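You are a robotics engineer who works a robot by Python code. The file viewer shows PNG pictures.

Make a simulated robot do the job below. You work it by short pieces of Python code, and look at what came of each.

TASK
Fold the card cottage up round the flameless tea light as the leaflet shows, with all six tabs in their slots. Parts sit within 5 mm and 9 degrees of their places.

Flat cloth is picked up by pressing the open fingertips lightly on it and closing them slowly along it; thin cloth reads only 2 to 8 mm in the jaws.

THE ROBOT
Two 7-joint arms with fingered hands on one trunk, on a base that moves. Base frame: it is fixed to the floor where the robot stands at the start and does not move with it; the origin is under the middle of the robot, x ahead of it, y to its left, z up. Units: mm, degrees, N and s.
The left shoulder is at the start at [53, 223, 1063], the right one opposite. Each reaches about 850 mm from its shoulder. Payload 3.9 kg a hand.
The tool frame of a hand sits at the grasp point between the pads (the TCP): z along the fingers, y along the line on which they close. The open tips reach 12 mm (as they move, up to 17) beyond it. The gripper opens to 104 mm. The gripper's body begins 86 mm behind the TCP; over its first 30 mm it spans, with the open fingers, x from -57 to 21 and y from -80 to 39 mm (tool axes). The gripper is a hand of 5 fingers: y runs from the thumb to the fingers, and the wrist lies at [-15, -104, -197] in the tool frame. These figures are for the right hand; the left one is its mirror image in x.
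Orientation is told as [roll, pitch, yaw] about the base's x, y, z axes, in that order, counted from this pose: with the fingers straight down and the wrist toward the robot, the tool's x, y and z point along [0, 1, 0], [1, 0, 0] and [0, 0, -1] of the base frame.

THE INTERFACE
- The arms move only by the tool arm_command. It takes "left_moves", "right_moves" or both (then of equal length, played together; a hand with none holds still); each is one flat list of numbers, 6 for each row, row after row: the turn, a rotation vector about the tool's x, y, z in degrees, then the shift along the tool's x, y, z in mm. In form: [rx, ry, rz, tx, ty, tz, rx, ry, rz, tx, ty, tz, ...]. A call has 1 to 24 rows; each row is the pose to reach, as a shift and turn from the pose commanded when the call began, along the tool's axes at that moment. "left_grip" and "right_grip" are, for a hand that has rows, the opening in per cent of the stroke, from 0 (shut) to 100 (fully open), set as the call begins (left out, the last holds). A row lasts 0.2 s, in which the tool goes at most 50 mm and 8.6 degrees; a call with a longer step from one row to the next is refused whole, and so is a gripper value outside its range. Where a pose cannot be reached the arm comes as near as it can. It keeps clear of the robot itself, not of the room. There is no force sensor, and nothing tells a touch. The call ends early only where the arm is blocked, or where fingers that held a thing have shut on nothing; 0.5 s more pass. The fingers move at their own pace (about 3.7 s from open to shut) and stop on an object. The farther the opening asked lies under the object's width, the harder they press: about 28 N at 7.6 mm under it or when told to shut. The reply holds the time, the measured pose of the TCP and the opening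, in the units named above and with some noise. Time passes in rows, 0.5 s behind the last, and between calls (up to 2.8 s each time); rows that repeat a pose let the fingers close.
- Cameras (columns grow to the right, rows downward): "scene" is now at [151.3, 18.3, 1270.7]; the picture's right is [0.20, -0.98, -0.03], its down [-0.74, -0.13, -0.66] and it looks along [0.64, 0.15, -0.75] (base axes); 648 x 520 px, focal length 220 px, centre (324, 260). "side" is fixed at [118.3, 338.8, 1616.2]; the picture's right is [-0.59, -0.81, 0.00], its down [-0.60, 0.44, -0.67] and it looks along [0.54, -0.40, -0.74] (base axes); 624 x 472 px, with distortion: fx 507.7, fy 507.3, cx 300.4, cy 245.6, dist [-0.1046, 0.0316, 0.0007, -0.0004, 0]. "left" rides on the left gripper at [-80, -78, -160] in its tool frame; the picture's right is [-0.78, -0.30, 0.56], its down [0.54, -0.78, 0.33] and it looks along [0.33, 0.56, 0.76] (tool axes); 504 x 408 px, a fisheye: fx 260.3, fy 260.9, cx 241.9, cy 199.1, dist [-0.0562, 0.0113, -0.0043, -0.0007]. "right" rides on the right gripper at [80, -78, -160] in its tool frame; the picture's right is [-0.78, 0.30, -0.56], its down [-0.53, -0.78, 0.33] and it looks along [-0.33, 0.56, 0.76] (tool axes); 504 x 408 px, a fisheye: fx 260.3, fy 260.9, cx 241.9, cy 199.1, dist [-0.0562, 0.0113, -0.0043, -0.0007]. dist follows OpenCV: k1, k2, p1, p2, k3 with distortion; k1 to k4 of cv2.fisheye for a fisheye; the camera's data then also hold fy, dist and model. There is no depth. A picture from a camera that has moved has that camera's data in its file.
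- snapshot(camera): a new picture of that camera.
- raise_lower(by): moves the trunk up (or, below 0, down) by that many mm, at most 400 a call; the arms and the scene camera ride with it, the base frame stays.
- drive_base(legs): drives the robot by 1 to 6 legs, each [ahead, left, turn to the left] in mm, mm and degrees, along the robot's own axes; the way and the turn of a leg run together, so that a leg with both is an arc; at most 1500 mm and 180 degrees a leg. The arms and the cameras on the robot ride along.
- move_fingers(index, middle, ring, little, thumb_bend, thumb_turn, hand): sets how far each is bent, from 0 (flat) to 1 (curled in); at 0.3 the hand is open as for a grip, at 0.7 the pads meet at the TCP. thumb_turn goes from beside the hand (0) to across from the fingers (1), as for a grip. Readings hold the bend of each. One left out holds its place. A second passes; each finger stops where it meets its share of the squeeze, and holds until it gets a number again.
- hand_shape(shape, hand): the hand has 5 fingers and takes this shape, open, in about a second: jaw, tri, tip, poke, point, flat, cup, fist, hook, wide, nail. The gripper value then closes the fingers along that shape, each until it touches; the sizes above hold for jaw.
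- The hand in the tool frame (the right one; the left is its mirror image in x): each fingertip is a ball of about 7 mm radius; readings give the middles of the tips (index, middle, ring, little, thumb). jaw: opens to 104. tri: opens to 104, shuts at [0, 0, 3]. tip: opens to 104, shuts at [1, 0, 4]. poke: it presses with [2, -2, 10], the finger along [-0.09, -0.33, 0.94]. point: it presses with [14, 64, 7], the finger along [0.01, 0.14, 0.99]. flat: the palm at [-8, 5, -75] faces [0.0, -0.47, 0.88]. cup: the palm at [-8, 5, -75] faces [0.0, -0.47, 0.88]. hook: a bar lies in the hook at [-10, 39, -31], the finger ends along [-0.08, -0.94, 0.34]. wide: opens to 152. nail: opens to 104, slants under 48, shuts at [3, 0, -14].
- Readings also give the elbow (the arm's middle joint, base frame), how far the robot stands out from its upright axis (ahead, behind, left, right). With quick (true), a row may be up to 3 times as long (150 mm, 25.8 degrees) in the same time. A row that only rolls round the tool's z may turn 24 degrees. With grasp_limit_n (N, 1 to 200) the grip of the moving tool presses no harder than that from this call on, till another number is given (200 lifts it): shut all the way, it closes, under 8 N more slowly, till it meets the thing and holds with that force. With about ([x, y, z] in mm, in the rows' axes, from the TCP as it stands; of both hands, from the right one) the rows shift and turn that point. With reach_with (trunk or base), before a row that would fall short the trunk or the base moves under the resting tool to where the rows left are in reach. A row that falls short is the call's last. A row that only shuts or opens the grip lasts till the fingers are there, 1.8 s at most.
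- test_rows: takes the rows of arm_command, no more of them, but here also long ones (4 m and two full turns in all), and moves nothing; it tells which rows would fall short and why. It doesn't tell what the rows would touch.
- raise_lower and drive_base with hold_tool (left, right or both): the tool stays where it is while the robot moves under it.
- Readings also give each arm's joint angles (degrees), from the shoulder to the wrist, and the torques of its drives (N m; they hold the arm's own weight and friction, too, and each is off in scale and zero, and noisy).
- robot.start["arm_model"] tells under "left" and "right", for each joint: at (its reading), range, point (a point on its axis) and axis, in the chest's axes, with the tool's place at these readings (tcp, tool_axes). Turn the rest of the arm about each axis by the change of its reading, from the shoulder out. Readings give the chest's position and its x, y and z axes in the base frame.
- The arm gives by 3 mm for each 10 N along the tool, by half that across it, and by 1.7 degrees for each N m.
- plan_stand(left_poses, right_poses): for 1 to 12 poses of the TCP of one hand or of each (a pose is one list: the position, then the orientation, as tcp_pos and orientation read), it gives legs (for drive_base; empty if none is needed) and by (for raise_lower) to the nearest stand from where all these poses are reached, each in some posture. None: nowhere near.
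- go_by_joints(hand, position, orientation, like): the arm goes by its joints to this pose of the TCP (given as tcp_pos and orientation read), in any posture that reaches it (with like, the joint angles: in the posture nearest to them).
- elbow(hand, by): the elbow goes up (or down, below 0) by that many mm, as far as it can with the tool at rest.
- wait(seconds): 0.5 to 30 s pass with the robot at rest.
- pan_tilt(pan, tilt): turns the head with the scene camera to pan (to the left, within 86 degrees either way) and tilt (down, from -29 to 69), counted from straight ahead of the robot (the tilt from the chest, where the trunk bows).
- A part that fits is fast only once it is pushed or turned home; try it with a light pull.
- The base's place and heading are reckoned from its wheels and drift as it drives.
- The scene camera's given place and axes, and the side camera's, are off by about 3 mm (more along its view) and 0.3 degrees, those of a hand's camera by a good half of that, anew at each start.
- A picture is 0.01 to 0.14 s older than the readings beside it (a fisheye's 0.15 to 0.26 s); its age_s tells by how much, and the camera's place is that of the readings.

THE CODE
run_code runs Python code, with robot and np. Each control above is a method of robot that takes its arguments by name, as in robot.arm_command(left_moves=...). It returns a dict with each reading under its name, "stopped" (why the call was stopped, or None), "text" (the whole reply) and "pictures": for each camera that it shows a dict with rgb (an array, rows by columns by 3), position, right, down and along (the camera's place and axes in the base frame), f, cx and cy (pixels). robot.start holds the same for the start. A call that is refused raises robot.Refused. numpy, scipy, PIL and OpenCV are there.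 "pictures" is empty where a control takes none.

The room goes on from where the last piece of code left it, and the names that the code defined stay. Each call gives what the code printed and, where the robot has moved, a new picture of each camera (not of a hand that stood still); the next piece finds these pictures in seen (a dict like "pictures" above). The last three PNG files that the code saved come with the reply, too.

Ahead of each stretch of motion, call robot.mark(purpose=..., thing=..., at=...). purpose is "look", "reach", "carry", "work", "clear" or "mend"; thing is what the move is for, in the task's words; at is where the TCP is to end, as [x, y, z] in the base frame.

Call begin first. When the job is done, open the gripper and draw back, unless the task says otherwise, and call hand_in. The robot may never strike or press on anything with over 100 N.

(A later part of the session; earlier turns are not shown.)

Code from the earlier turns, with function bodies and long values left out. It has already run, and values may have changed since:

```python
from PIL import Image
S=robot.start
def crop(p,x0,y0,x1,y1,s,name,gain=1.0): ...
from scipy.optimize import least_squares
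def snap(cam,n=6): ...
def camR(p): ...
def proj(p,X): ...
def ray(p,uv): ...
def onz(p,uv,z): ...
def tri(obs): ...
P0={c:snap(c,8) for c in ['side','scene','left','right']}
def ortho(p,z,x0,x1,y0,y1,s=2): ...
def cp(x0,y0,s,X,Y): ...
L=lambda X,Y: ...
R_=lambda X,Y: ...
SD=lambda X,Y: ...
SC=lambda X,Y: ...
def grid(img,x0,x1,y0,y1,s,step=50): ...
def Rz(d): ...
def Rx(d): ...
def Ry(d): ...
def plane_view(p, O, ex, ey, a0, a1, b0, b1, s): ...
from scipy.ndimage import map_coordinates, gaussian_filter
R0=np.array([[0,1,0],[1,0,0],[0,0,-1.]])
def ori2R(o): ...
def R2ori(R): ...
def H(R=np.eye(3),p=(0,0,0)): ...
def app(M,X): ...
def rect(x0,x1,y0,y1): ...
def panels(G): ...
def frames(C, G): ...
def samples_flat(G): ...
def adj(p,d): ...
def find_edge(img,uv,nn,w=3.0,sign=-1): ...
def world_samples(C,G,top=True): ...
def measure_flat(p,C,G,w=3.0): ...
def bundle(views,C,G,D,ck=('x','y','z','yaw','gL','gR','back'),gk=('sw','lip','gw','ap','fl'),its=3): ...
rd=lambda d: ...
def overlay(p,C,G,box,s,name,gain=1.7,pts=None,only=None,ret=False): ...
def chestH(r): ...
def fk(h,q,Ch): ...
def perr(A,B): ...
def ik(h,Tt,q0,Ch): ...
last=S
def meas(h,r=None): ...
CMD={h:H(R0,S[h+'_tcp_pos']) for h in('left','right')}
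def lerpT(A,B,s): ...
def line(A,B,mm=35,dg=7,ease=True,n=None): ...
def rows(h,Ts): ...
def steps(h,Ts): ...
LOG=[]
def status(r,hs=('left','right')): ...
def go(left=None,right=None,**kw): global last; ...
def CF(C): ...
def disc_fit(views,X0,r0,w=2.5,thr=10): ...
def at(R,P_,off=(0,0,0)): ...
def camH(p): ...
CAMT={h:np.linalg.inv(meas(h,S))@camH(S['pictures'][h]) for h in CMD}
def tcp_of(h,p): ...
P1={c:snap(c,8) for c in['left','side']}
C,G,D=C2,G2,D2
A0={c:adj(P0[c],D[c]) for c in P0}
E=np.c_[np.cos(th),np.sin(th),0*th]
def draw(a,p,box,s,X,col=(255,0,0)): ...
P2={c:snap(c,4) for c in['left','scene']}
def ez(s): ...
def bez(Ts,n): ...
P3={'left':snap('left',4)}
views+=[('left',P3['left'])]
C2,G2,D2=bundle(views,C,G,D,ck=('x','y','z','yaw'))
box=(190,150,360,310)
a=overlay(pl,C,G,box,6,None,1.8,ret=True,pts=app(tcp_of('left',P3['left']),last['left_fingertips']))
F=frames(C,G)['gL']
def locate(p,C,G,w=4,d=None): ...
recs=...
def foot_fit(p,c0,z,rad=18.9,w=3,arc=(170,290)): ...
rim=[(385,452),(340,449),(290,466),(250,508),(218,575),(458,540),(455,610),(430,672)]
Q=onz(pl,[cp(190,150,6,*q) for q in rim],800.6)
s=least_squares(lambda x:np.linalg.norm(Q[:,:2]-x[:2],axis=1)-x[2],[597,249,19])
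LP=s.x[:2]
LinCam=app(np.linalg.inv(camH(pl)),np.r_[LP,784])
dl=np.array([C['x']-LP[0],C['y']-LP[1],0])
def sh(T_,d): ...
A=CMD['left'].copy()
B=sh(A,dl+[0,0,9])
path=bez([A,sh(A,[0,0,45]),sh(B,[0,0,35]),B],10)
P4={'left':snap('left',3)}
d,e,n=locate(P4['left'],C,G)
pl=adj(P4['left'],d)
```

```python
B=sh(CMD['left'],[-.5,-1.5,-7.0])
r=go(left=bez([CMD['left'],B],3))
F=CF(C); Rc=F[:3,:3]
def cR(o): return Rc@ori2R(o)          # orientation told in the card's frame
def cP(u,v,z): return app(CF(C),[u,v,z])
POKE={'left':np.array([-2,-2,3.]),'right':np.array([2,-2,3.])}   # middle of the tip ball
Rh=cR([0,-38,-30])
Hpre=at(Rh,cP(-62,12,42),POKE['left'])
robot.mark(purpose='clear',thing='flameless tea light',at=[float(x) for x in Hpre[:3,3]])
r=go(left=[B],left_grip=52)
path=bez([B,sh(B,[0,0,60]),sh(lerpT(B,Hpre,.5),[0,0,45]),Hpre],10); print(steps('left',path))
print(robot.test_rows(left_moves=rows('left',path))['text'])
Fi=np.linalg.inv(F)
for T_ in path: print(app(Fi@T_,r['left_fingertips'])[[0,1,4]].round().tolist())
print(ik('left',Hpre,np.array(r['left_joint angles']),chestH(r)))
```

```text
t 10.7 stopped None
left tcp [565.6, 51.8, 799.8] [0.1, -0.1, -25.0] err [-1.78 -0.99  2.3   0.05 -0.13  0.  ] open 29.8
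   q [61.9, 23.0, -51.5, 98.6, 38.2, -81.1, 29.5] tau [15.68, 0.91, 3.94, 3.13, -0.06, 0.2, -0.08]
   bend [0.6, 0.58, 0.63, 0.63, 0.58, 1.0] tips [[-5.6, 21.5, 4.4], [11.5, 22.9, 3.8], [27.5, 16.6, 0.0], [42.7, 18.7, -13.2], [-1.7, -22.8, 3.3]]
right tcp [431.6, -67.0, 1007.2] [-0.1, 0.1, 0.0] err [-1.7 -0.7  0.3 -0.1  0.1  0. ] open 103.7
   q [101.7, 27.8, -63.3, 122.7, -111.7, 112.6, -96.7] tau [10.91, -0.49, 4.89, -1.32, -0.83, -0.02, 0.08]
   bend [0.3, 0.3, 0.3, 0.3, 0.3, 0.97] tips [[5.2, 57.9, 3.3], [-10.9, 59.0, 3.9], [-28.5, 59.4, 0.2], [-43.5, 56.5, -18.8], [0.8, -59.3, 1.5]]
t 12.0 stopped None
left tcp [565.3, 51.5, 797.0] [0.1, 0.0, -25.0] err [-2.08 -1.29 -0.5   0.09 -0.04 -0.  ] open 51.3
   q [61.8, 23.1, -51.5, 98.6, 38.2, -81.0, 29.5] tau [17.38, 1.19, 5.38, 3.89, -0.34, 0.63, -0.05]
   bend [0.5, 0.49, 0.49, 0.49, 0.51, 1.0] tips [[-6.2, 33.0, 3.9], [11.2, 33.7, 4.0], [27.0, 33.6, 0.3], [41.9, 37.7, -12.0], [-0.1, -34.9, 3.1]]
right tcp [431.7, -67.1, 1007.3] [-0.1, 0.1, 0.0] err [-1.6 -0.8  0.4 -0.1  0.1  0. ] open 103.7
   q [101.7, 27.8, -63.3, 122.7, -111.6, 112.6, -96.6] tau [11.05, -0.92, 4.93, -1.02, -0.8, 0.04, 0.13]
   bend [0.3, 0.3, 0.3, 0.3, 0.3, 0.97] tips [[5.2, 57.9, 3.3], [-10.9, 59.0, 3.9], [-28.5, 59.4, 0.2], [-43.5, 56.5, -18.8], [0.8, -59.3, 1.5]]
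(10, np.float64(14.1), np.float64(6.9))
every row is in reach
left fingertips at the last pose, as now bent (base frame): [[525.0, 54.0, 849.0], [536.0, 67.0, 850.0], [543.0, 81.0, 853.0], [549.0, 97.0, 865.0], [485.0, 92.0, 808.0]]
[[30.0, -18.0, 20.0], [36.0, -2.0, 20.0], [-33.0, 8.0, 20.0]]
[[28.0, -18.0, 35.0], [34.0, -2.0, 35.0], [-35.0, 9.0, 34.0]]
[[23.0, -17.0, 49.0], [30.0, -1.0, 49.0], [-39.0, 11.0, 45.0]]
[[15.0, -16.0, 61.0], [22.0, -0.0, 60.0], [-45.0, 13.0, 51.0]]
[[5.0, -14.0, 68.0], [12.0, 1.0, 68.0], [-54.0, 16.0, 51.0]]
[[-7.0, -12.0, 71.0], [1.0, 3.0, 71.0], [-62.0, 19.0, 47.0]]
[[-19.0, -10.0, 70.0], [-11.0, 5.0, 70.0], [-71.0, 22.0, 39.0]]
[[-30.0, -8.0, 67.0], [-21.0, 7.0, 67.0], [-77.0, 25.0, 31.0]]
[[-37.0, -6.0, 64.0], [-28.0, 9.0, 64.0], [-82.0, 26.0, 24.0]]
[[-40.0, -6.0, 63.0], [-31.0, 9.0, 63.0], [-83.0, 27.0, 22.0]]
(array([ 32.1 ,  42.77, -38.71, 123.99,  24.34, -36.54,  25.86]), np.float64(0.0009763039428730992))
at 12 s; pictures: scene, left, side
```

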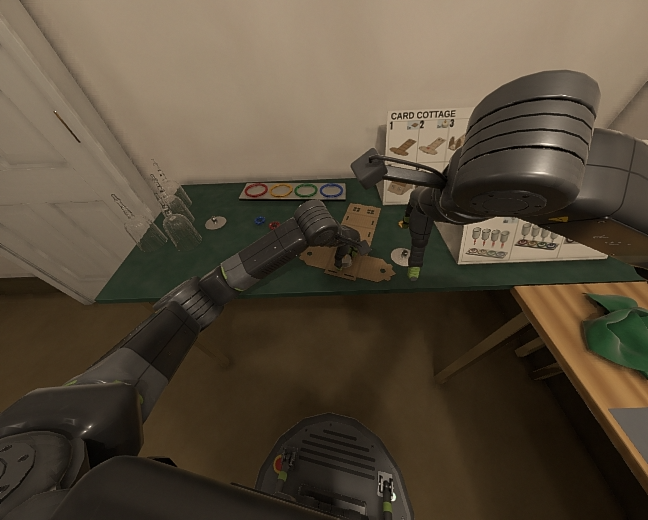

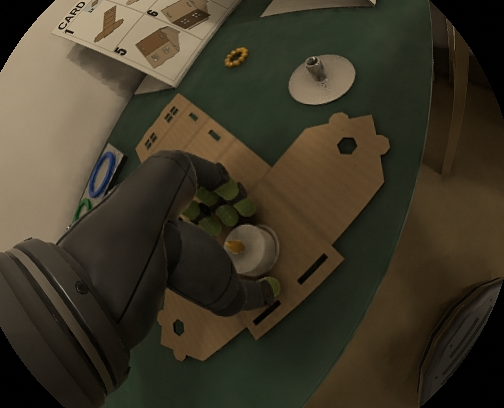

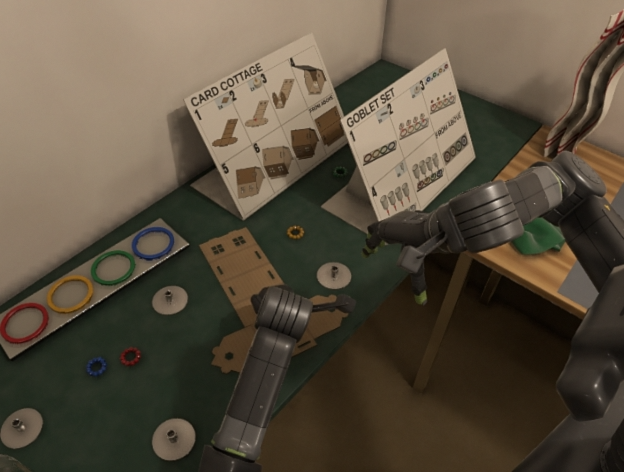

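```python
def shape(h,s):
    global last
    last=robot.hand_shape(shape=s,hand=h); status(last,(h,)); return last
Rg=cR([0,0,0])
Gpre=at(Rg,cP(0,-138,32),(3,0,0))
pr=bez([CMD['right'],sh(Gpre,[0,0,130]),Gpre],10); print(steps('right',pr))
print(robot.test_rows(left_moves=rows('left',path),right_moves=rows('right',pr))['text'])
robot.mark(purpose='reach',thing='card cottage: floor lip and right gable',at=[float(x) for x in cP(0,-138,0)])
shape('right','nail')
r=go(left=path,right=pr,right_grip=36)
shape('left','poke')
```

```text
(10, np.float64(30.9), np.float64(1.4))
every row is in reach
left fingertips at the last pose, as now bent (base frame): [[525.0, 54.0, 849.0], [536.0, 67.0, 850.0], [543.0, 81.0, 853.0], [549.0, 97.0, 865.0], [485.0, 92.0, 808.0]]
right fingertips at the last pose, as now bent (base frame): [[604.0, -87.0, 815.0], [603.0, -104.0, 814.0], [601.0, -121.0, 818.0], [597.0, -135.0, 837.0], [488.0, -78.0, 816.0]]
t 12.9 stopped None
right tcp [431.7, -67.1, 1007.2] [-0.1, 0.1, 0.0] err [-1.6 -0.8  0.3 -0.1  0.1  0. ] open 103.3
   q [101.7, 27.8, -63.3, 122.7, -111.6, 112.7, -96.6] tau [11.3, -0.88, 5.03, -1.1, -0.8, 0.01, 0.07]
   bend [0.31, 0.92, 0.94, 0.93, 0.3, 0.97] tips [[-0.1, 58.2, 3.5], [-9.2, -3.2, -45.9], [-24.7, -7.4, -53.5], [-36.1, -9.4, -57.4], [0.8, -59.3, 1.5]]
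t 16.1 stopped None
left tcp [504.3, 76.5, 833.5] [0.1, -38.0, -37.5] err [-3.46 -0.36  2.63  0.06 -0.05 -0.17] open 51.4
   q [32.8, 43.3, -39.6, 124.8, 23.3, -37.0, 27.4] tau [10.84, 4.08, 5.1, 4.95, -0.34, 1.04, -0.08]
   bend [0.5, 0.49, 0.49, 0.49, 0.51, 1.0] tips [[-5.6, 34.8, 4.1], [11.2, 33.7, 4.0], [27.0, 33.6, 0.3], [41.9, 37.7, -12.0], [-0.1, -34.9, 3.1]]
right tcp [546.8, -84.5, 818.1] [0.0, -0.1, -7.2] err [-2.11  0.01  0.83 -0.01 -0.1   0.07] open 37.2
   q [91.4, 30.9, -89.7, 105.9, -134.0, 84.1, -95.3] tau [13.66, 0.0, 6.12, 0.61, -0.83, 0.15, 0.18]
   bend [0.66, 0.93, 0.95, 0.96, 0.45, 1.0] tips [[0.8, 25.7, -14.5], [-8.6, -4.2, -47.8], [-24.3, -6.6, -55.0], [-35.5, -8.2, -62.6], [0.6, -26.5, -15.1]]
t 17.7 stopped None
left tcp [504.2, 76.5, 833.4] [0.2, -38.1, -37.4] err [-3.56 -0.36  2.53  0.06 -0.18 -0.01] open 0.0
   q [32.7, 43.3, -39.5, 124.9, 23.3, -37.0, 27.4] tau [11.27, 4.96, 4.88, 4.69, -0.29, 0.89, -0.11]
   bend [0.7, 0.9, 0.94, 0.92, 1.0, 0.95] tips [[-2.1, 4.1, 3.0], [9.0, -2.7, -42.9], [25.2, -6.8, -53.1], [38.6, -9.2, -55.6], [-9.7, -0.3, -38.4]]
at 18 s; pictures: scene, right, left, side
```

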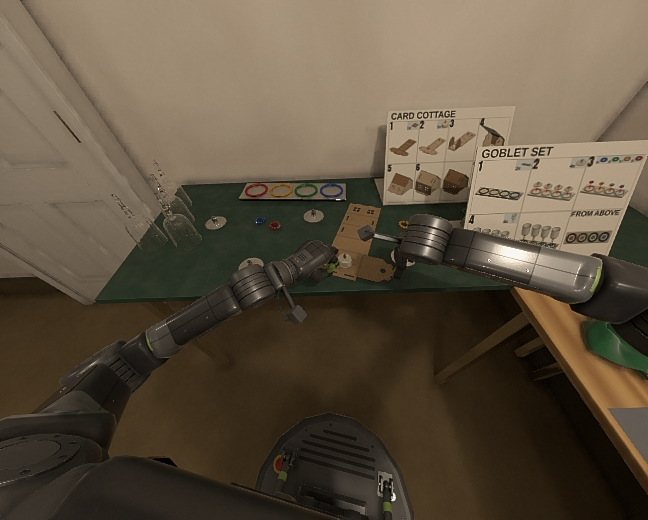

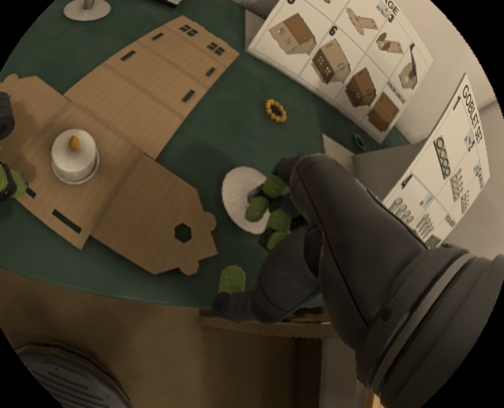

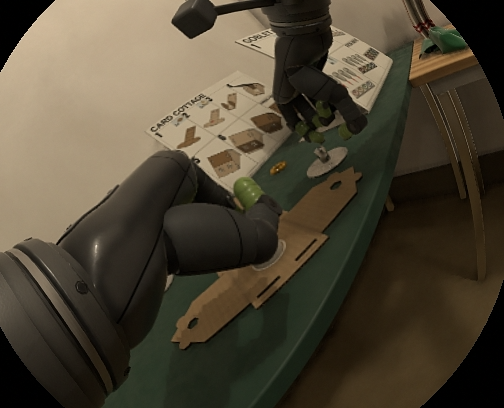

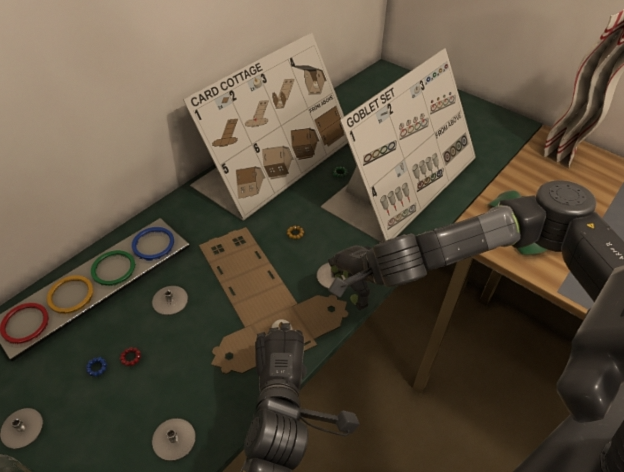

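```python
P5={c:snap(c,6) for c in['left','right']}
for h in P5:
    d,e,n=locate(P5[h],C,G); P5[h+'c']=adj(P5[h],d) if False else None if False else P5.get(h+'c') if False else None; break
P5={c:P5[c] for c in['left','right']}; A5={}
for h in('left','right'):
    d,e,n=locate(P5[h],C,G); A5[h]=adj(P5[h],d); Tc=camH(A5[h])@np.linalg.inv(CAMT[h])
    print(h,d,round(e,2),n,'\n  card',perr(Tc,CMD[h]),'\n  given',perr(tcp_of(h,P5[h]),CMD[h]),'\n  read',perr(meas(h),CMD[h]),'\n  fk',perr(fk(h,last[h+'_joint angles'],chestH(last))[0],CMD[h]))
tp=app(meas('right'),last['right_fingertips'])
overlay(A5['right'],C,G,(165,145,335,335),6,'a.png',2.4,pts=tp[[0,4]])
overlay(A5['left'],C,G,(265,70,385,210),8,'b.png',2.4,pts=tp[[0,4]])
x,e=disc_fit([A5['right']],[C['x'],C['y'],803.5],18.5); print(x,e)
a=overlay(A5['right'],C,G,(0,90,170,260),6,None,1.8,ret=True,pts=app(meas('left'),last['left_fingertips'])[[0,4]])
for z,col in[(803.4,(255,0,0)),(786.8,(0,128,255))]: draw(a,A5['right'],np.array((0,90,170,260)),6,np.r_[C['x'],C['y'],z]+18.7*E,col)
Image.fromarray(a).save('c.png')
```

```text
left [-4.74  1.36  0.91 -0.15 -0.47  0.18] 0.25 104 
  card [ 2.33  1.03  6.1  -0.06 -0.09 -0.43] 
  given [ 0.27 -1.33  5.06  0.16 -0.36 -0.04] 
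  read [-3.56 -0.36  2.53  0.06 -0.18 -0.01] 
  fk [-3.41 -1.2   4.11  0.05 -0.22 -0.07]
right [ 1.37 -0.01 -3.57  0.06  0.09  0.1 ] 0.1 191 
  card [-0.45 -3.26  3.89 -0.21  0.04  0.13] 
  given [ 1.34 -3.72  0.58 -0.22 -0.09  0.06] 
  read [-1.11 -1.59  0.83 -0.12 -0.19  0.07] 
  fk [-2.21 -1.56  2.25 -0.05 -0.26  0.09]
[872.29 246.96 176.01  84.22] 0.4922825185287036
at 18 s; pictures: a.png, b.png, c.png
```

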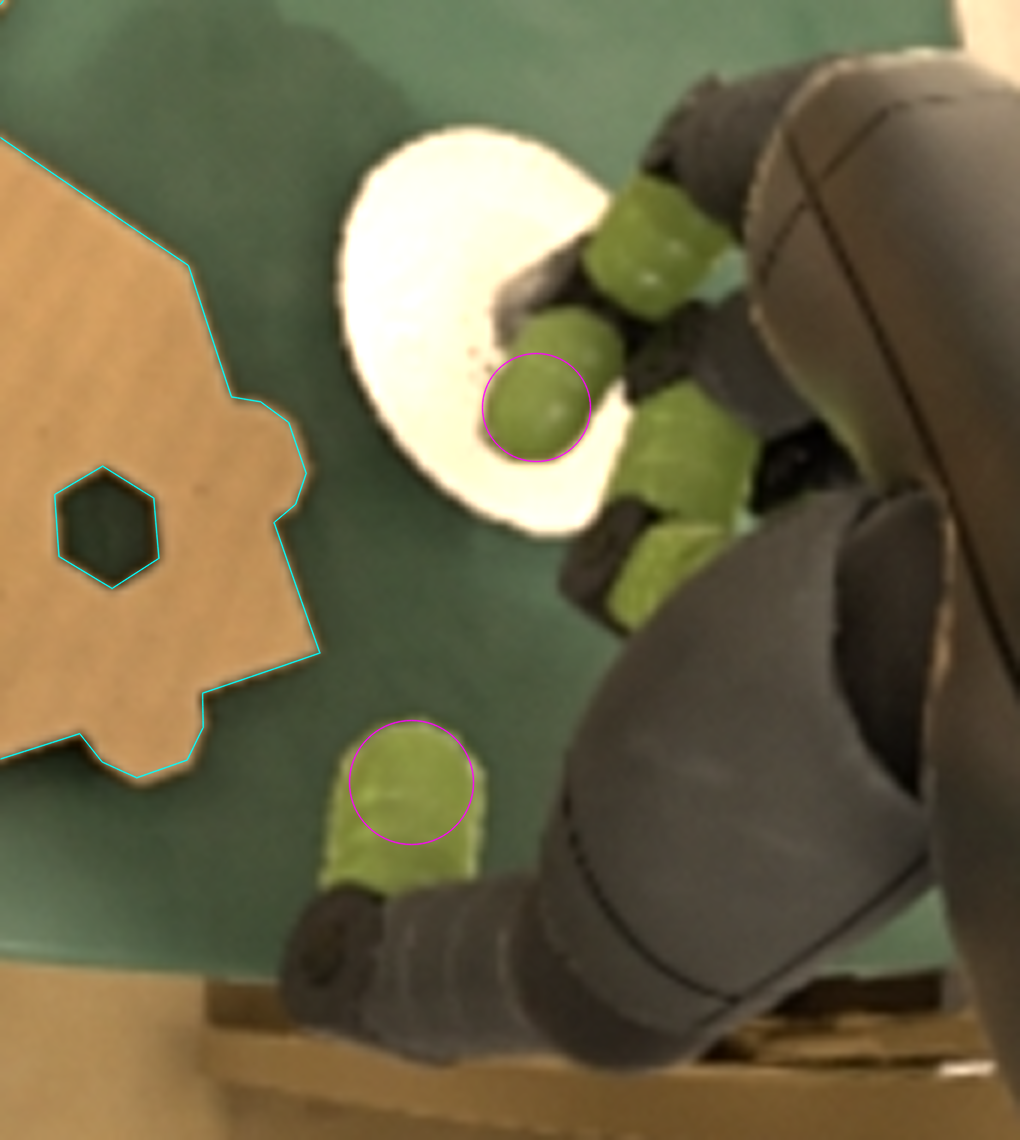

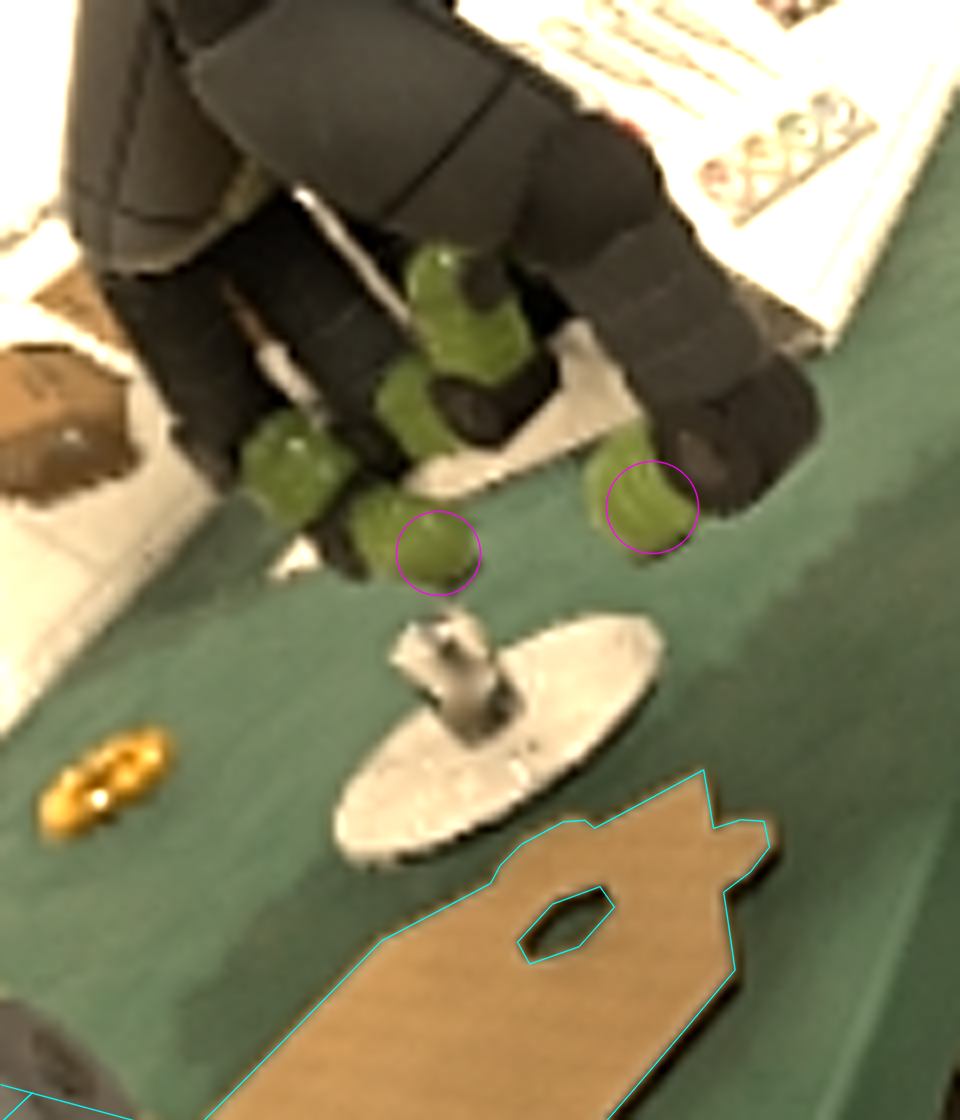

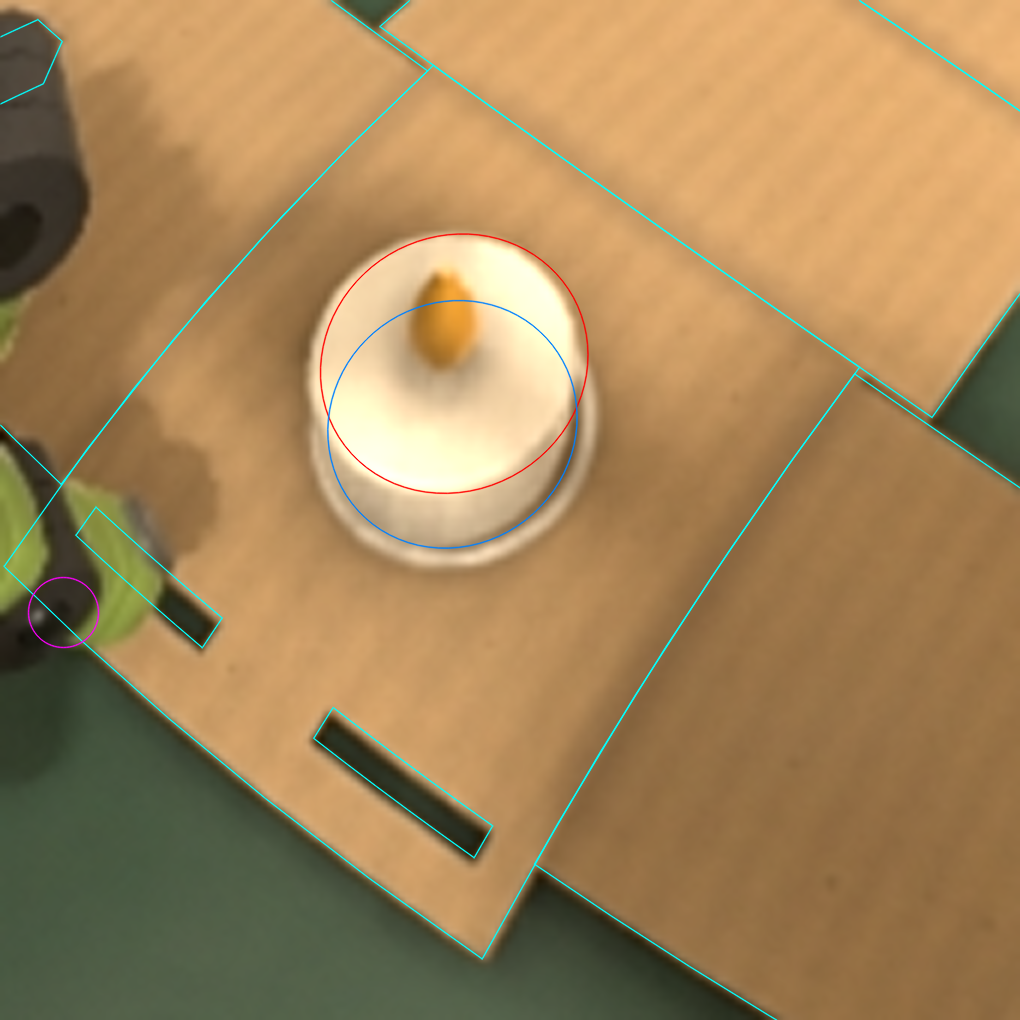

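```python
Ti=np.linalg.inv(meas('right'))
for nm,a,b in[('idx tip',(537,408),(435,547)),('thumb tip',(412,785),(645,500)),('mid pad',(655,245),(295,465)),('pip',(700,140),(225,440)),('thumb ip',(365,965),(750,430)),('middle mid pad',(680,450),(420,410)),('middle dip',(620,560),(480,410))]:
    X,e=tri([(A5['right'],cp(165,145,6,*a)),(A5['left'],cp(265,70,8,*b))]); print(nm,app(Ti,X),e)
print('stem',tri([(A5['left'],cp(265,70,8,428,638)),(A0['left'],L(741,221)[1]),(A0['right'],R_(1014,647)[1]),(A0['side'],SD(750,267)[1])]))
print(app(Fi,[615,-111,810]))
def jac(h,r):
    q=np.array(r[h+'_joint angles']); Ch=chestH(r); T0=fk(h,q,Ch)[0]; J=[]
    for i in range(7):
        dq=np.zeros(7); dq[i]=.01; e=perr(fk(h,q+dq,Ch)[0],T0); J.append(e[:3]/1000/np.radians(.01))
    return np.array(J)
def force(h,r1,r0):
    w=1/np.array([.45,.4,.25,.2,.05,.09,.04]); dt=np.array(r1[h+'_joint torques'])-np.array(r0[h+'_joint torques'])
    return np.linalg.lstsq(-jac(h,r1)*w[:,None],dt*w,rcond=None)[0]
print('set-down force',force('left',LOG[5][0],LOG[6][0]))
```

```text
idx tip [  1.44  24.55 -16.03] [array([0.1, 0.1]), array([-0.1,  0. ])]
thumb tip [  1.46 -27.28 -16.85] [array([-0.1, -0.2]), array([ 0.1, -0.1])]
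mid pad [  4.35  39.87 -36.61] [array([-0.1, -0.2]), array([ 0.1, -0.1])]
pip [  6.92  50.14 -44.99] [array([0.3, 0.5]), array([-0.3,  0.2])]
thumb ip [  0.81 -50.38 -22.09] [array([1.5, 2. ]), array([-1. ,  1.1])]
middle mid pad [ -7.42  18.01 -35.17] [array([-0.6, -0.8]), array([ 0.4, -0.4])]
middle dip [ -5.12   2.05 -33.2 ] [array([-0.4, -0.6]), array([ 0.3, -0.3])]
stem (array([ 616.09, -111.87,  808.76]), [array([ 0.3, -0.4]), array([-0.2,  0.2]), array([ 0.2, -0.1]), array([-0.1,  0.1])])
[  68.91 -158.92   24.73]
set-down force [0.6  0.23 3.76]
at 18 s; pictures: none, as the robot has not moved
```

```python
free=dict(last)
cur=app(Fi@meas('right'),[1.4,-1.4,-16.4]); print(cur)
TR=sh(CMD['right'],Rc@(np.array([0,-140.7,9.5])-cur))
curL=app(Fi@meas('left'),last['left_fingertips'][0])+[4,1,1.5]; print(curL)
TLh=sh(CMD['left'],Rc@(np.array([-41,0,7.5])-curL))
pl_=bez([CMD['left'],sh(TLh,[0,0,25]),TLh],5); pr=bez([CMD['right'],sh(TR,[0,0,15]),TR],5)
r=go(left=pl_,right=pr,right_grip=24)
print('F',force('left',r,free),force('right',r,free))
def look(cams=('left','right'),n=4):
    return {c:snap(c,n) for c in cams}
P6=look(); A6={}
for h in P6:
    d,e,n=locate(P6[h],C,G); A6[h]=adj(P6[h],d); print(h,d,e,n,perr(camH(A6[h])@np.linalg.inv(CAMT[h]),CMD[h]))
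tp=app(meas('right'),last['right_fingertips'])
overlay(A6['right'],None,G,(165,165,315,325),7,'a.png',2.4)
u=proj(A6['left'],tp[[0,4]].mean(0)).astype(int)
overlay(A6['left'],None,G,(u[0]-50,u[1]-50,u[0]+50,u[1]+50),10,'b.png',2.4)
```

```text
[  -2.36 -141.29   49.22]
[-57.37   9.7   49.79]
t 19.2 stopped None
left tcp [519.7, 65.4, 790.6] [0.3, -38.1, -37.4] err [-3.07  0.23  2.03  0.13 -0.22  0.05] open 0.0
   q [30.6, 39.3, -41.7, 117.7, 19.8, -31.4, 25.2] tau [10.72, 4.5, 4.3, 5.1, -0.12, 0.73, -0.04]
   bend [0.71, 0.93, 0.95, 0.96, 1.0, 1.0] tips [[-1.6, 0.4, 3.2], [8.5, -4.1, -47.2], [25.0, -7.2, -55.6], [37.2, -8.8, -61.0], [-5.7, -3.6, -40.9]]
right tcp [547.0, -85.9, 779.5] [-0.1, -0.2, -7.2] err [-4.32 -1.68  1.95 -0.12 -0.19  0.07] open 25.7
   q [87.8, 30.5, -92.1, 104.2, -138.3, 80.9, -93.8] tau [12.78, -0.35, 5.84, 0.94, -0.91, 0.01, 0.18]
   bend [0.71, 0.93, 0.95, 0.96, 0.5, 1.0] tips [[1.8, 19.9, -14.0], [-8.6, -4.2, -47.8], [-24.3, -6.6, -55.0], [-36.7, -8.7, -61.8], [2.1, -20.6, -14.0]]
F [ 1.88 -0.05  0.27] [-0.23 -0.33 -0.02]
left [-5.35 -1.12  1.02  0.08 -0.41  0.04] 0.18003769762366084 63 [ 0.58  0.74  6.82  0.06  0.03 -0.26]
right [ 3.82 -1.26 -3.31  0.14  0.13  0.16] 0.11087471109051812 166 [-2.35 -3.41  5.09 -0.18  0.02  0.14]
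at 19 s; pictures: scene, right, left, side, a.png, b.png
```

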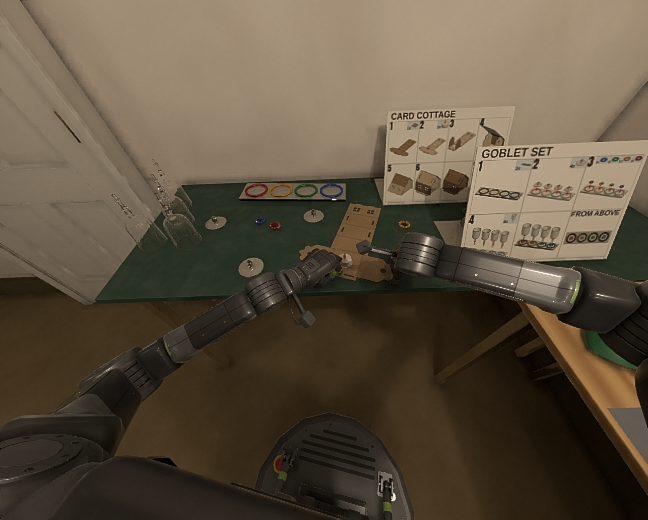

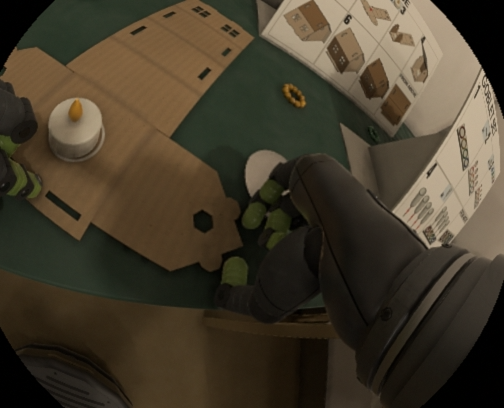

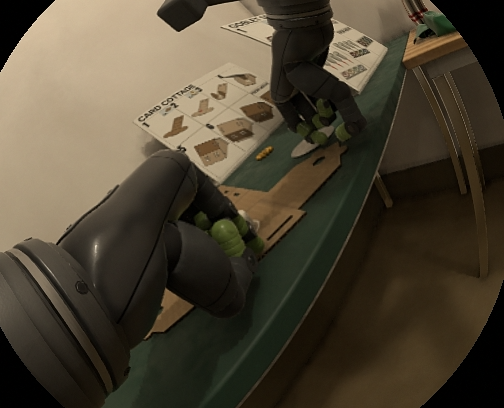

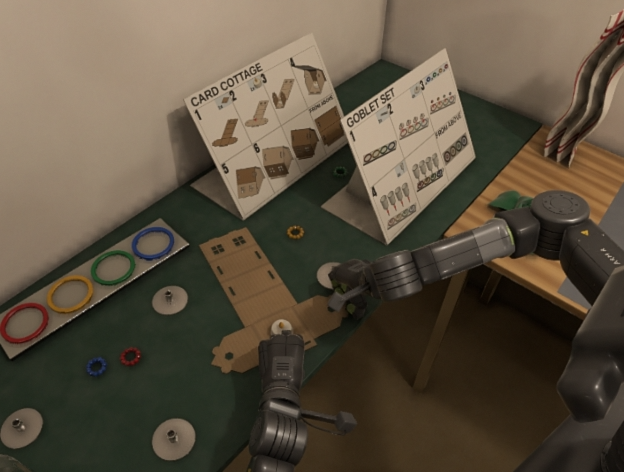

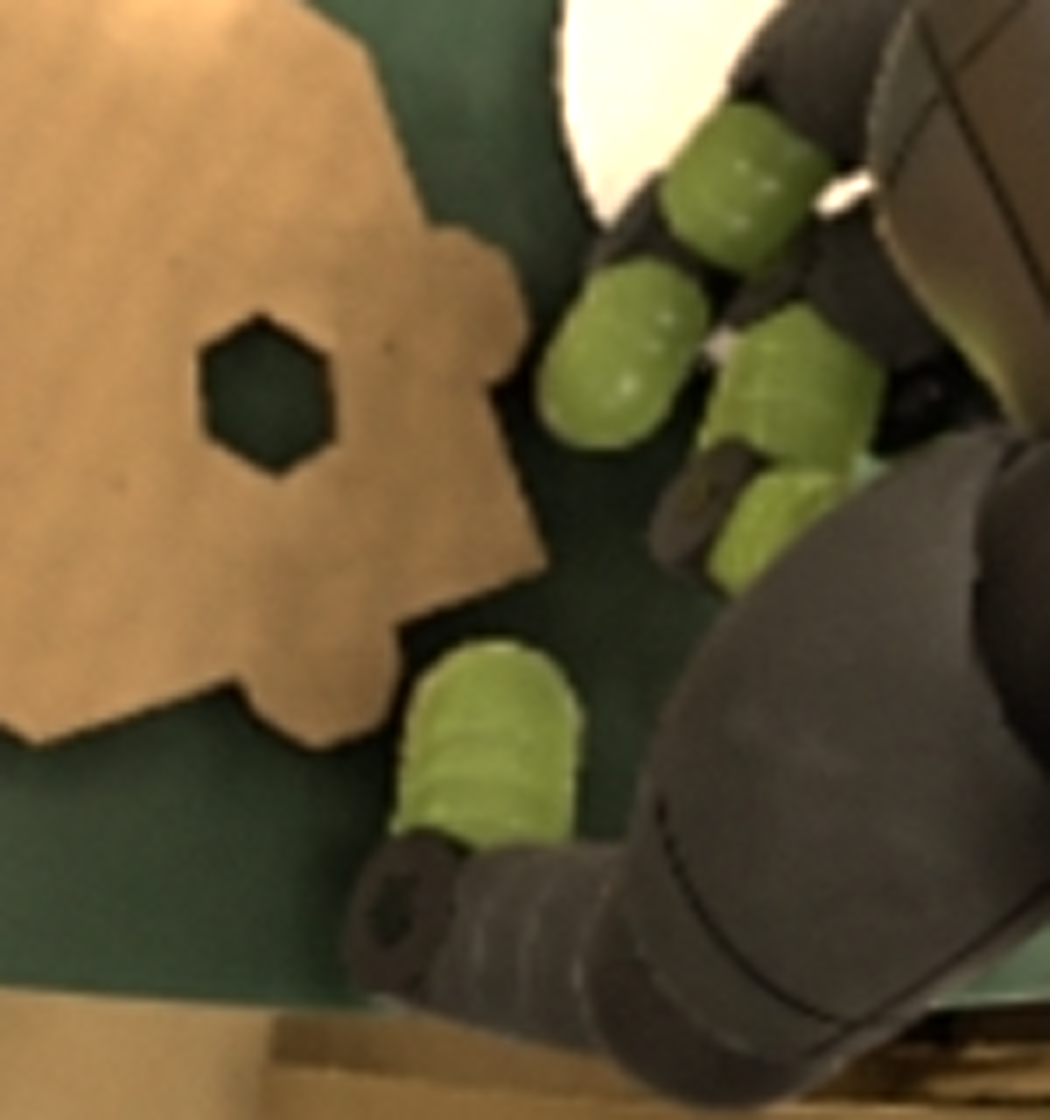

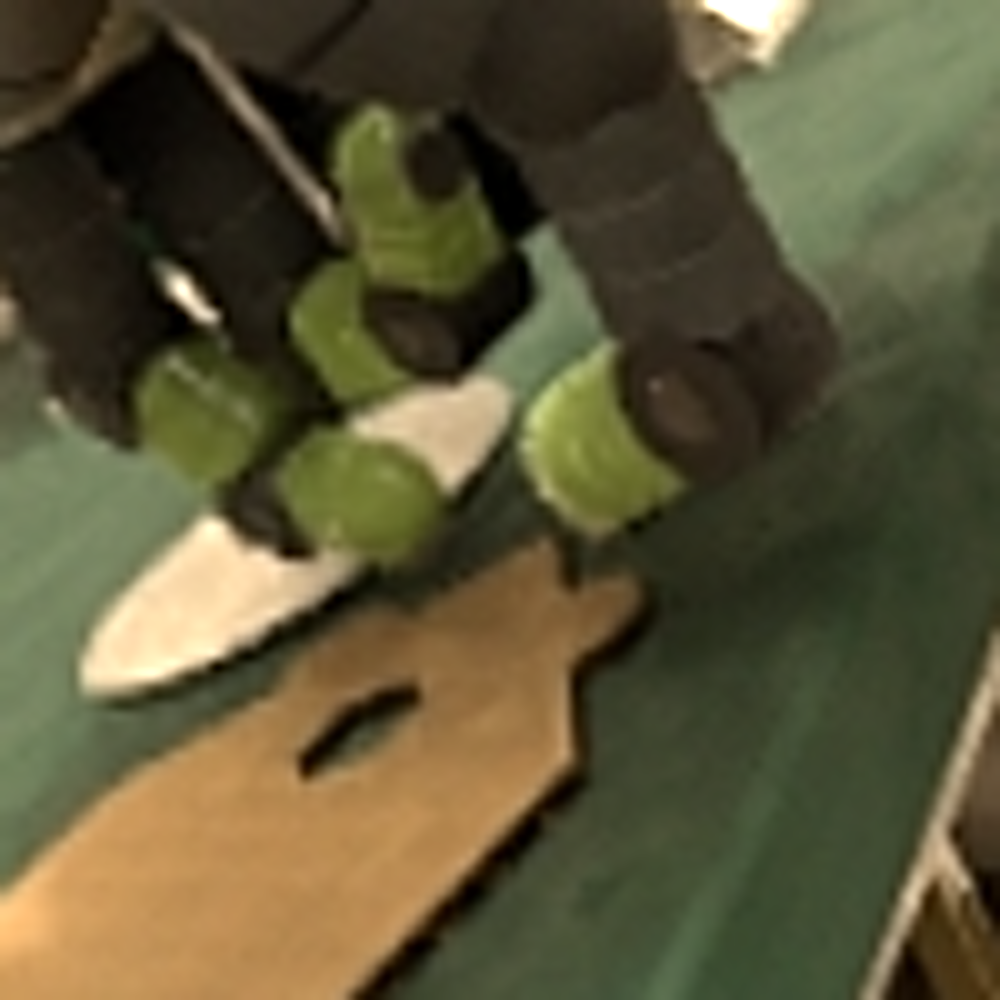

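```python
for nm,a,b,k in[('idx tip',(603,385),(388,507),0),('thumb tip',(500,715),(590,465),4)]:
    X,e=tri([(A6['right'],cp(165,165,7,*a)),(A6['left'],cp(u[0]-50,u[1]-50,10,*b))]); print(nm,app(Fi,X),e,'read',app(Fi,tp[k]),'in cam',app(np.linalg.inv(camH(A6['right'])),X))
print('L tip',app(Fi,tri([(A6['right'],(35,188)),(A6['left'],(258,247))])[0]),app(Fi@meas('left'),last['left_fingertips'][0]))
print([p[:3,3]-pr[-1][:3,3] for p in pr],[p[:3,3]-pl_[-1][:3,3] for p in pl_])
# thickness from the low view
pl=A6['left']; print(app(Fi,pl['position']))
for nm,u0,sg,vs in[('front edge gR',-G['gw'],-1,-np.arange(62,98,.5)),('lip',-G['lip'],-1,np.arange(-40,-15,.5))]:
    ds=np.arange(-4,12.1,1); print(nm)
    for ch in(0,1):
        pr_=[]
        for d in ds:
            uv=proj(pl,app(F,np.c_[np.full(len(vs),u0),vs,np.full(len(vs),1.5-d*.5)])); pr_.append(map_coordinates(pl['rgb'][...,ch],[uv[:,1],uv[:,0]],order=3).mean())
        print(np.round(pr_))
```

```text
idx tip [  16.47 -139.56   11.54] [array([0., 0.]), array([-0.,  0.])] read [  18.13 -140.77    8.3 ] in cam [  6.46  14.96 190.01]
thumb tip [ -21.45 -139.77   12.13] [array([-0.6, -0.8]), array([ 0.5, -0.5])] read [ -22.37 -140.52    8.15] in cam [ -4.33  44.28 168.5 ]
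L tip [-47.27  -1.19   3.24] [-46.75   1.49   3.05]
[array([-1.67, -0.2 , 31.69]), array([-0.8 , -0.1 , 20.51]), array([-0.22, -0.03, 10.02]), array([-0.02, -0.  ,  2.72]), array([0., 0., 0.])] [array([-10.39,   8.1 ,  36.26]), array([-4.98,  3.88, 26.24]), array([-1.39,  1.08, 14.49]), array([-0.12,  0.09,  4.34]), array([0., 0., 0.])]
[-223.99   16.76   88.03]
front edge gR
[79. 79. 75. 64. 44. 24. 12.  9. 11. 16. 21. 25. 27. 28. 28. 28. 28.]
[60. 61. 59. 50. 33. 15.  5.  5.  9. 15. 22. 27. 30. 31. 31. 31. 31.]
lip
[106. 107. 102.  84.  55.  28.  16.  19.  26.  33.  37.  38.  37.  36.  36.  36.  36.]
[83. 84. 81. 67. 41. 17.  8. 13. 23. 32. 38. 41. 41. 42. 42. 42. 42.]
at 19 s; pictures: none, as the robot has not moved
```

```python
tl=app(meas('left'),last['left_fingertips'])
overlay(A6['right'],C,G,(0,130,110,240),9,'a.png',2.4,pts=tl[[0]])
overlay(A6['left'],C,G,(200,180,320,300),8,'b.png',2.4,pts=tl[[0]])
print(last['left_joint torques'],free['left_joint torques'],jac('left',last)[:,2])
```

```text
[10.72, 4.5, 4.3, 5.1, -0.12, 0.73, -0.04] [11.27, 4.96, 4.88, 4.69, -0.29, 0.89, -0.11] [ 0.46 -0.15  0.34  0.36 -0.03  0.19  0.01]
at 19 s; pictures: a.png, b.png
```

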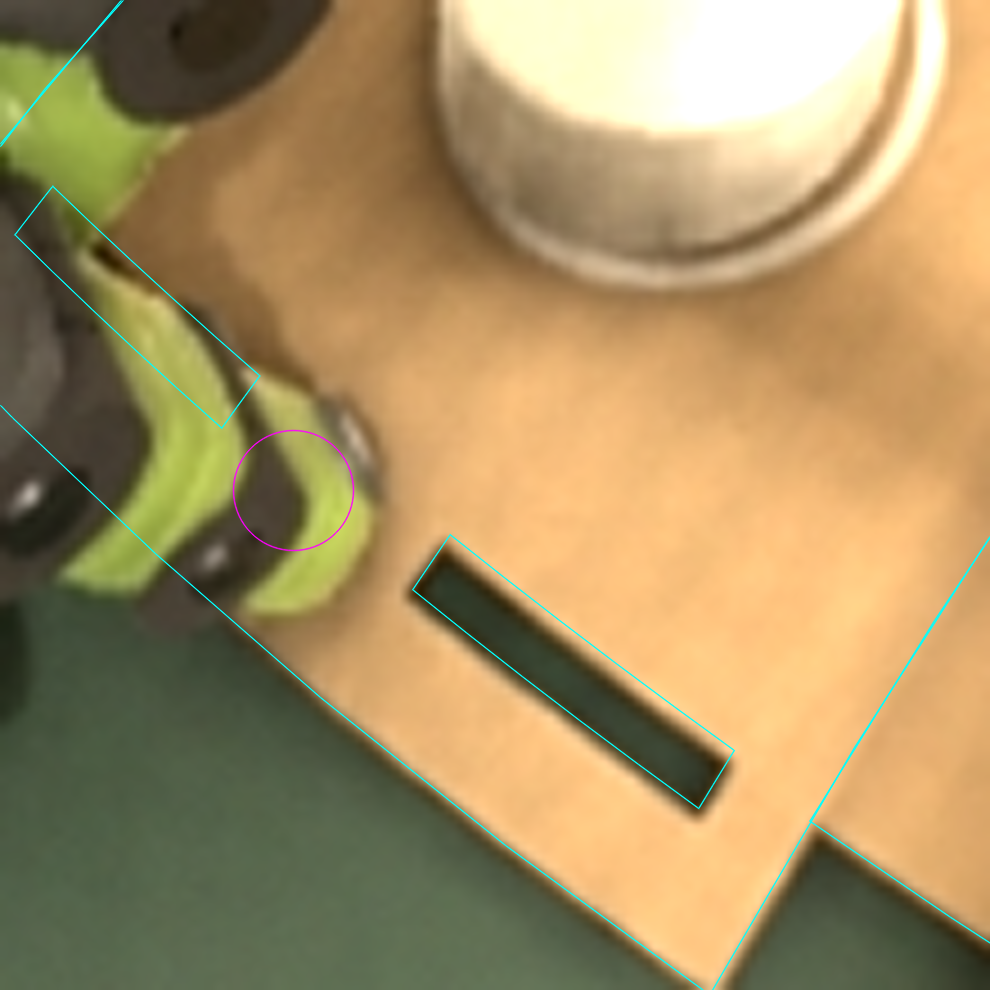

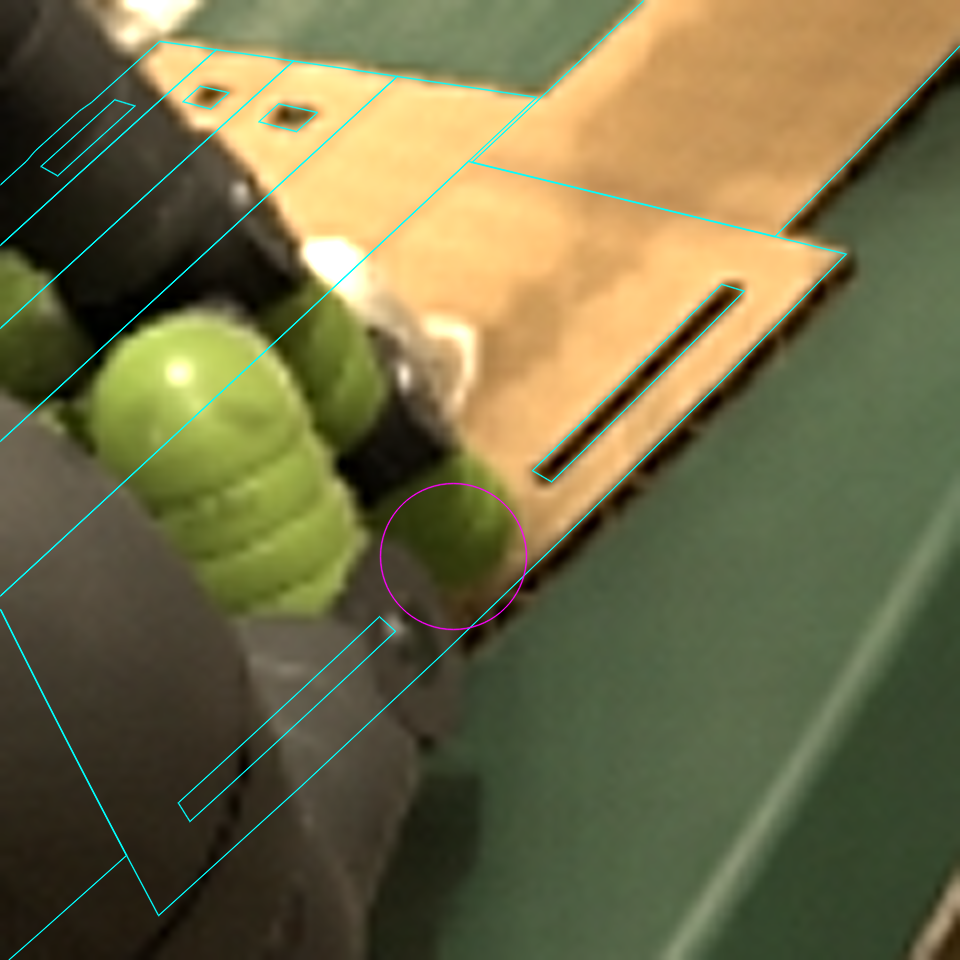

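```python
p=P6['left']; Tt=tcp_of('left',p); Ti=np.linalg.inv(Tt)
for q in[(400,680),(430,745),(300,950),(195,410),(450,522)]:
    d=Ti[:3,:3]@ray(p,cp(200,180,8,*q)); o=app(Ti,p['position'])
    print(q,[ (o+d*(x-o[0])/d[0]).round().tolist() for x in(-15,-10,-5,0)])
X,e=tri([(A5['left'],(268,210)),(A5['right'],(-2,186))]); print(app(np.linalg.inv(meas('left',free)),X),e)
for y,z in[(-25,-23),(-30,-25),(-45,-50)]: print(app(Fi@meas('left'),[-8,y,z])+[0,0,3.6])
crop(seen['left'],150,170,330,350,5,'a.png',3)
```

```text
(400, 680) [[-15.0, -29.0, -34.0], [-10.0, -25.0, -25.0], [-5.0, -21.0, -15.0], [0.0, -17.0, -5.0]]
(430, 745) [[-15.0, -34.0, -33.0], [-10.0, -30.0, -23.0], [-5.0, -27.0, -14.0], [0.0, -24.0, -4.0]]
(300, 950) [[-15.0, -51.0, -58.0], [-10.0, -48.0, -50.0], [-5.0, -46.0, -42.0], [0.0, -44.0, -34.0]]
(195, 410) [[-15.0, -10.0, -50.0], [-10.0, -5.0, -42.0], [-5.0, 1.0, -33.0], [0.0, 6.0, -25.0]]
(450, 522) [[-15.0, -11.0, -16.0], [-10.0, -6.0, -5.0], [-5.0, -1.0, 6.0], [0.0, 4.0, 17.0]]
[-17.4   16.46 -15.79] [array([-13.6,   1.9]), array([ 7.3, 17.7])]
[-81.28  13.97  11.57]
[-85.76  16.56  10.06]
[-109.37   30.12   20.48]
at 19 s; pictures: a.png
```

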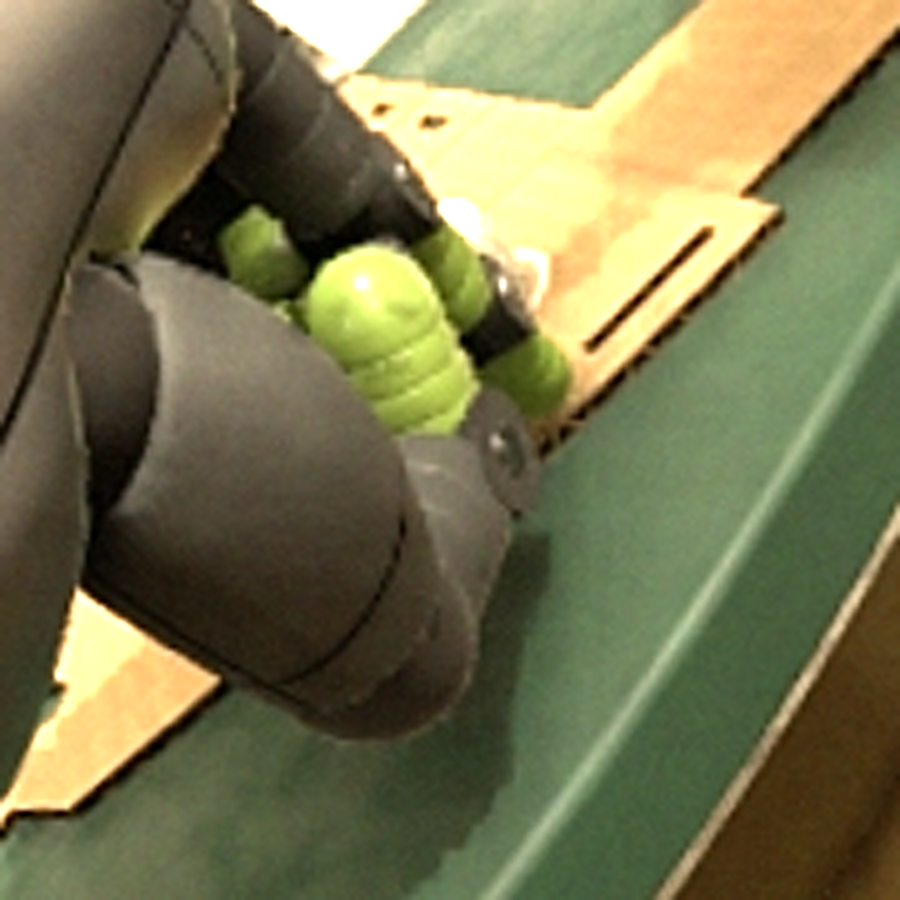

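```python
def pivot(T_,Rnew,pt): return at(Rnew,app(T_,pt),pt)
def shc(T_,d): return sh(T_,Rc@np.array(d,float))
freeR=dict(last)
TLh=shc(pivot(CMD['left'],cR([0,-35,-30]),[-1.6,0,3]),[1,0,-2.5]); TR=shc(CMD['right'],[2.4,-.7,-3])
r=go(left=[TLh]*2,right=[TR]*2)
print('F',force('left',r,free),force('right',r,freeR))
def closeups(n=3,loc=True):
    global PP,AA
    PP=look(n=n); AA={}
    for h in PP:
        d,e,n=locate(PP[h],C,G); AA[h]=adj(PP[h],d); print(h,d,round(e,2),n,perr(camH(AA[h])@np.linalg.inv(CAMT[h]),CMD[h]))
    tp=app(meas('right'),last['right_fingertips'])
    overlay(AA['right'],None,G,(165,165,315,325),7,'a.png',2.4)
    u=proj(AA['left'],tp[[0,4]].mean(0)).astype(int); print(u)
    overlay(AA['left'],None,G,(u[0]-50,u[1]-50,u[0]+50,u[1]+50),10,'b.png',2.4)
closeups()
```

```text
t 20.0 stopped None
left tcp [521.3, 65.6, 789.8] [-0.1, -35.2, -37.2] err [-2.56  0.64  3.63 -0.19 -0.11  0.01] open 0.0
   q [33.1, 39.6, -43.0, 117.7, 22.3, -34.8, 25.0] tau [10.05, 4.65, 3.88, 3.73, -0.26, 0.36, -0.11]
   bend [0.71, 0.93, 0.95, 0.96, 1.0, 1.0] tips [[-2.1, 1.5, 2.5], [8.5, -4.1, -47.2], [25.0, -7.2, -55.6], [37.2, -8.8, -61.0], [-5.7, -3.6, -40.9]]
right tcp [550.5, -86.3, 776.1] [-0.1, -0.2, -7.1] err [-3.11 -1.08  1.55 -0.12 -0.19  0.17] open 25.7
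   q [87.5, 30.4, -92.2, 103.6, -138.5, 80.4, -94.0] tau [12.72, -0.03, 5.87, 0.96, -0.9, 0.05, 0.16]
   bend [0.71, 0.93, 0.95, 0.96, 0.5, 1.0] tips [[1.8, 19.9, -14.0], [-8.6, -4.2, -47.8], [-24.3, -6.6, -55.0], [-36.7, -8.7, -61.8], [2.1, -20.6, -14.0]]
F [-1.08  0.86  3.07] [ 0.22  0.28 -0.19]
left [-4.27 -1.94  1.53  0.11 -0.29  0.12] 0.16 68 [ 0.2   0.72  8.1  -0.33  0.04 -0.24]
right [ 4.53 -0.33 -3.77  0.    0.19  0.06] 0.11 163 [-2.79 -3.09  4.74 -0.18  0.01  0.14]
[330 136]
at 20 s; pictures: scene, side, a.png, b.png
```

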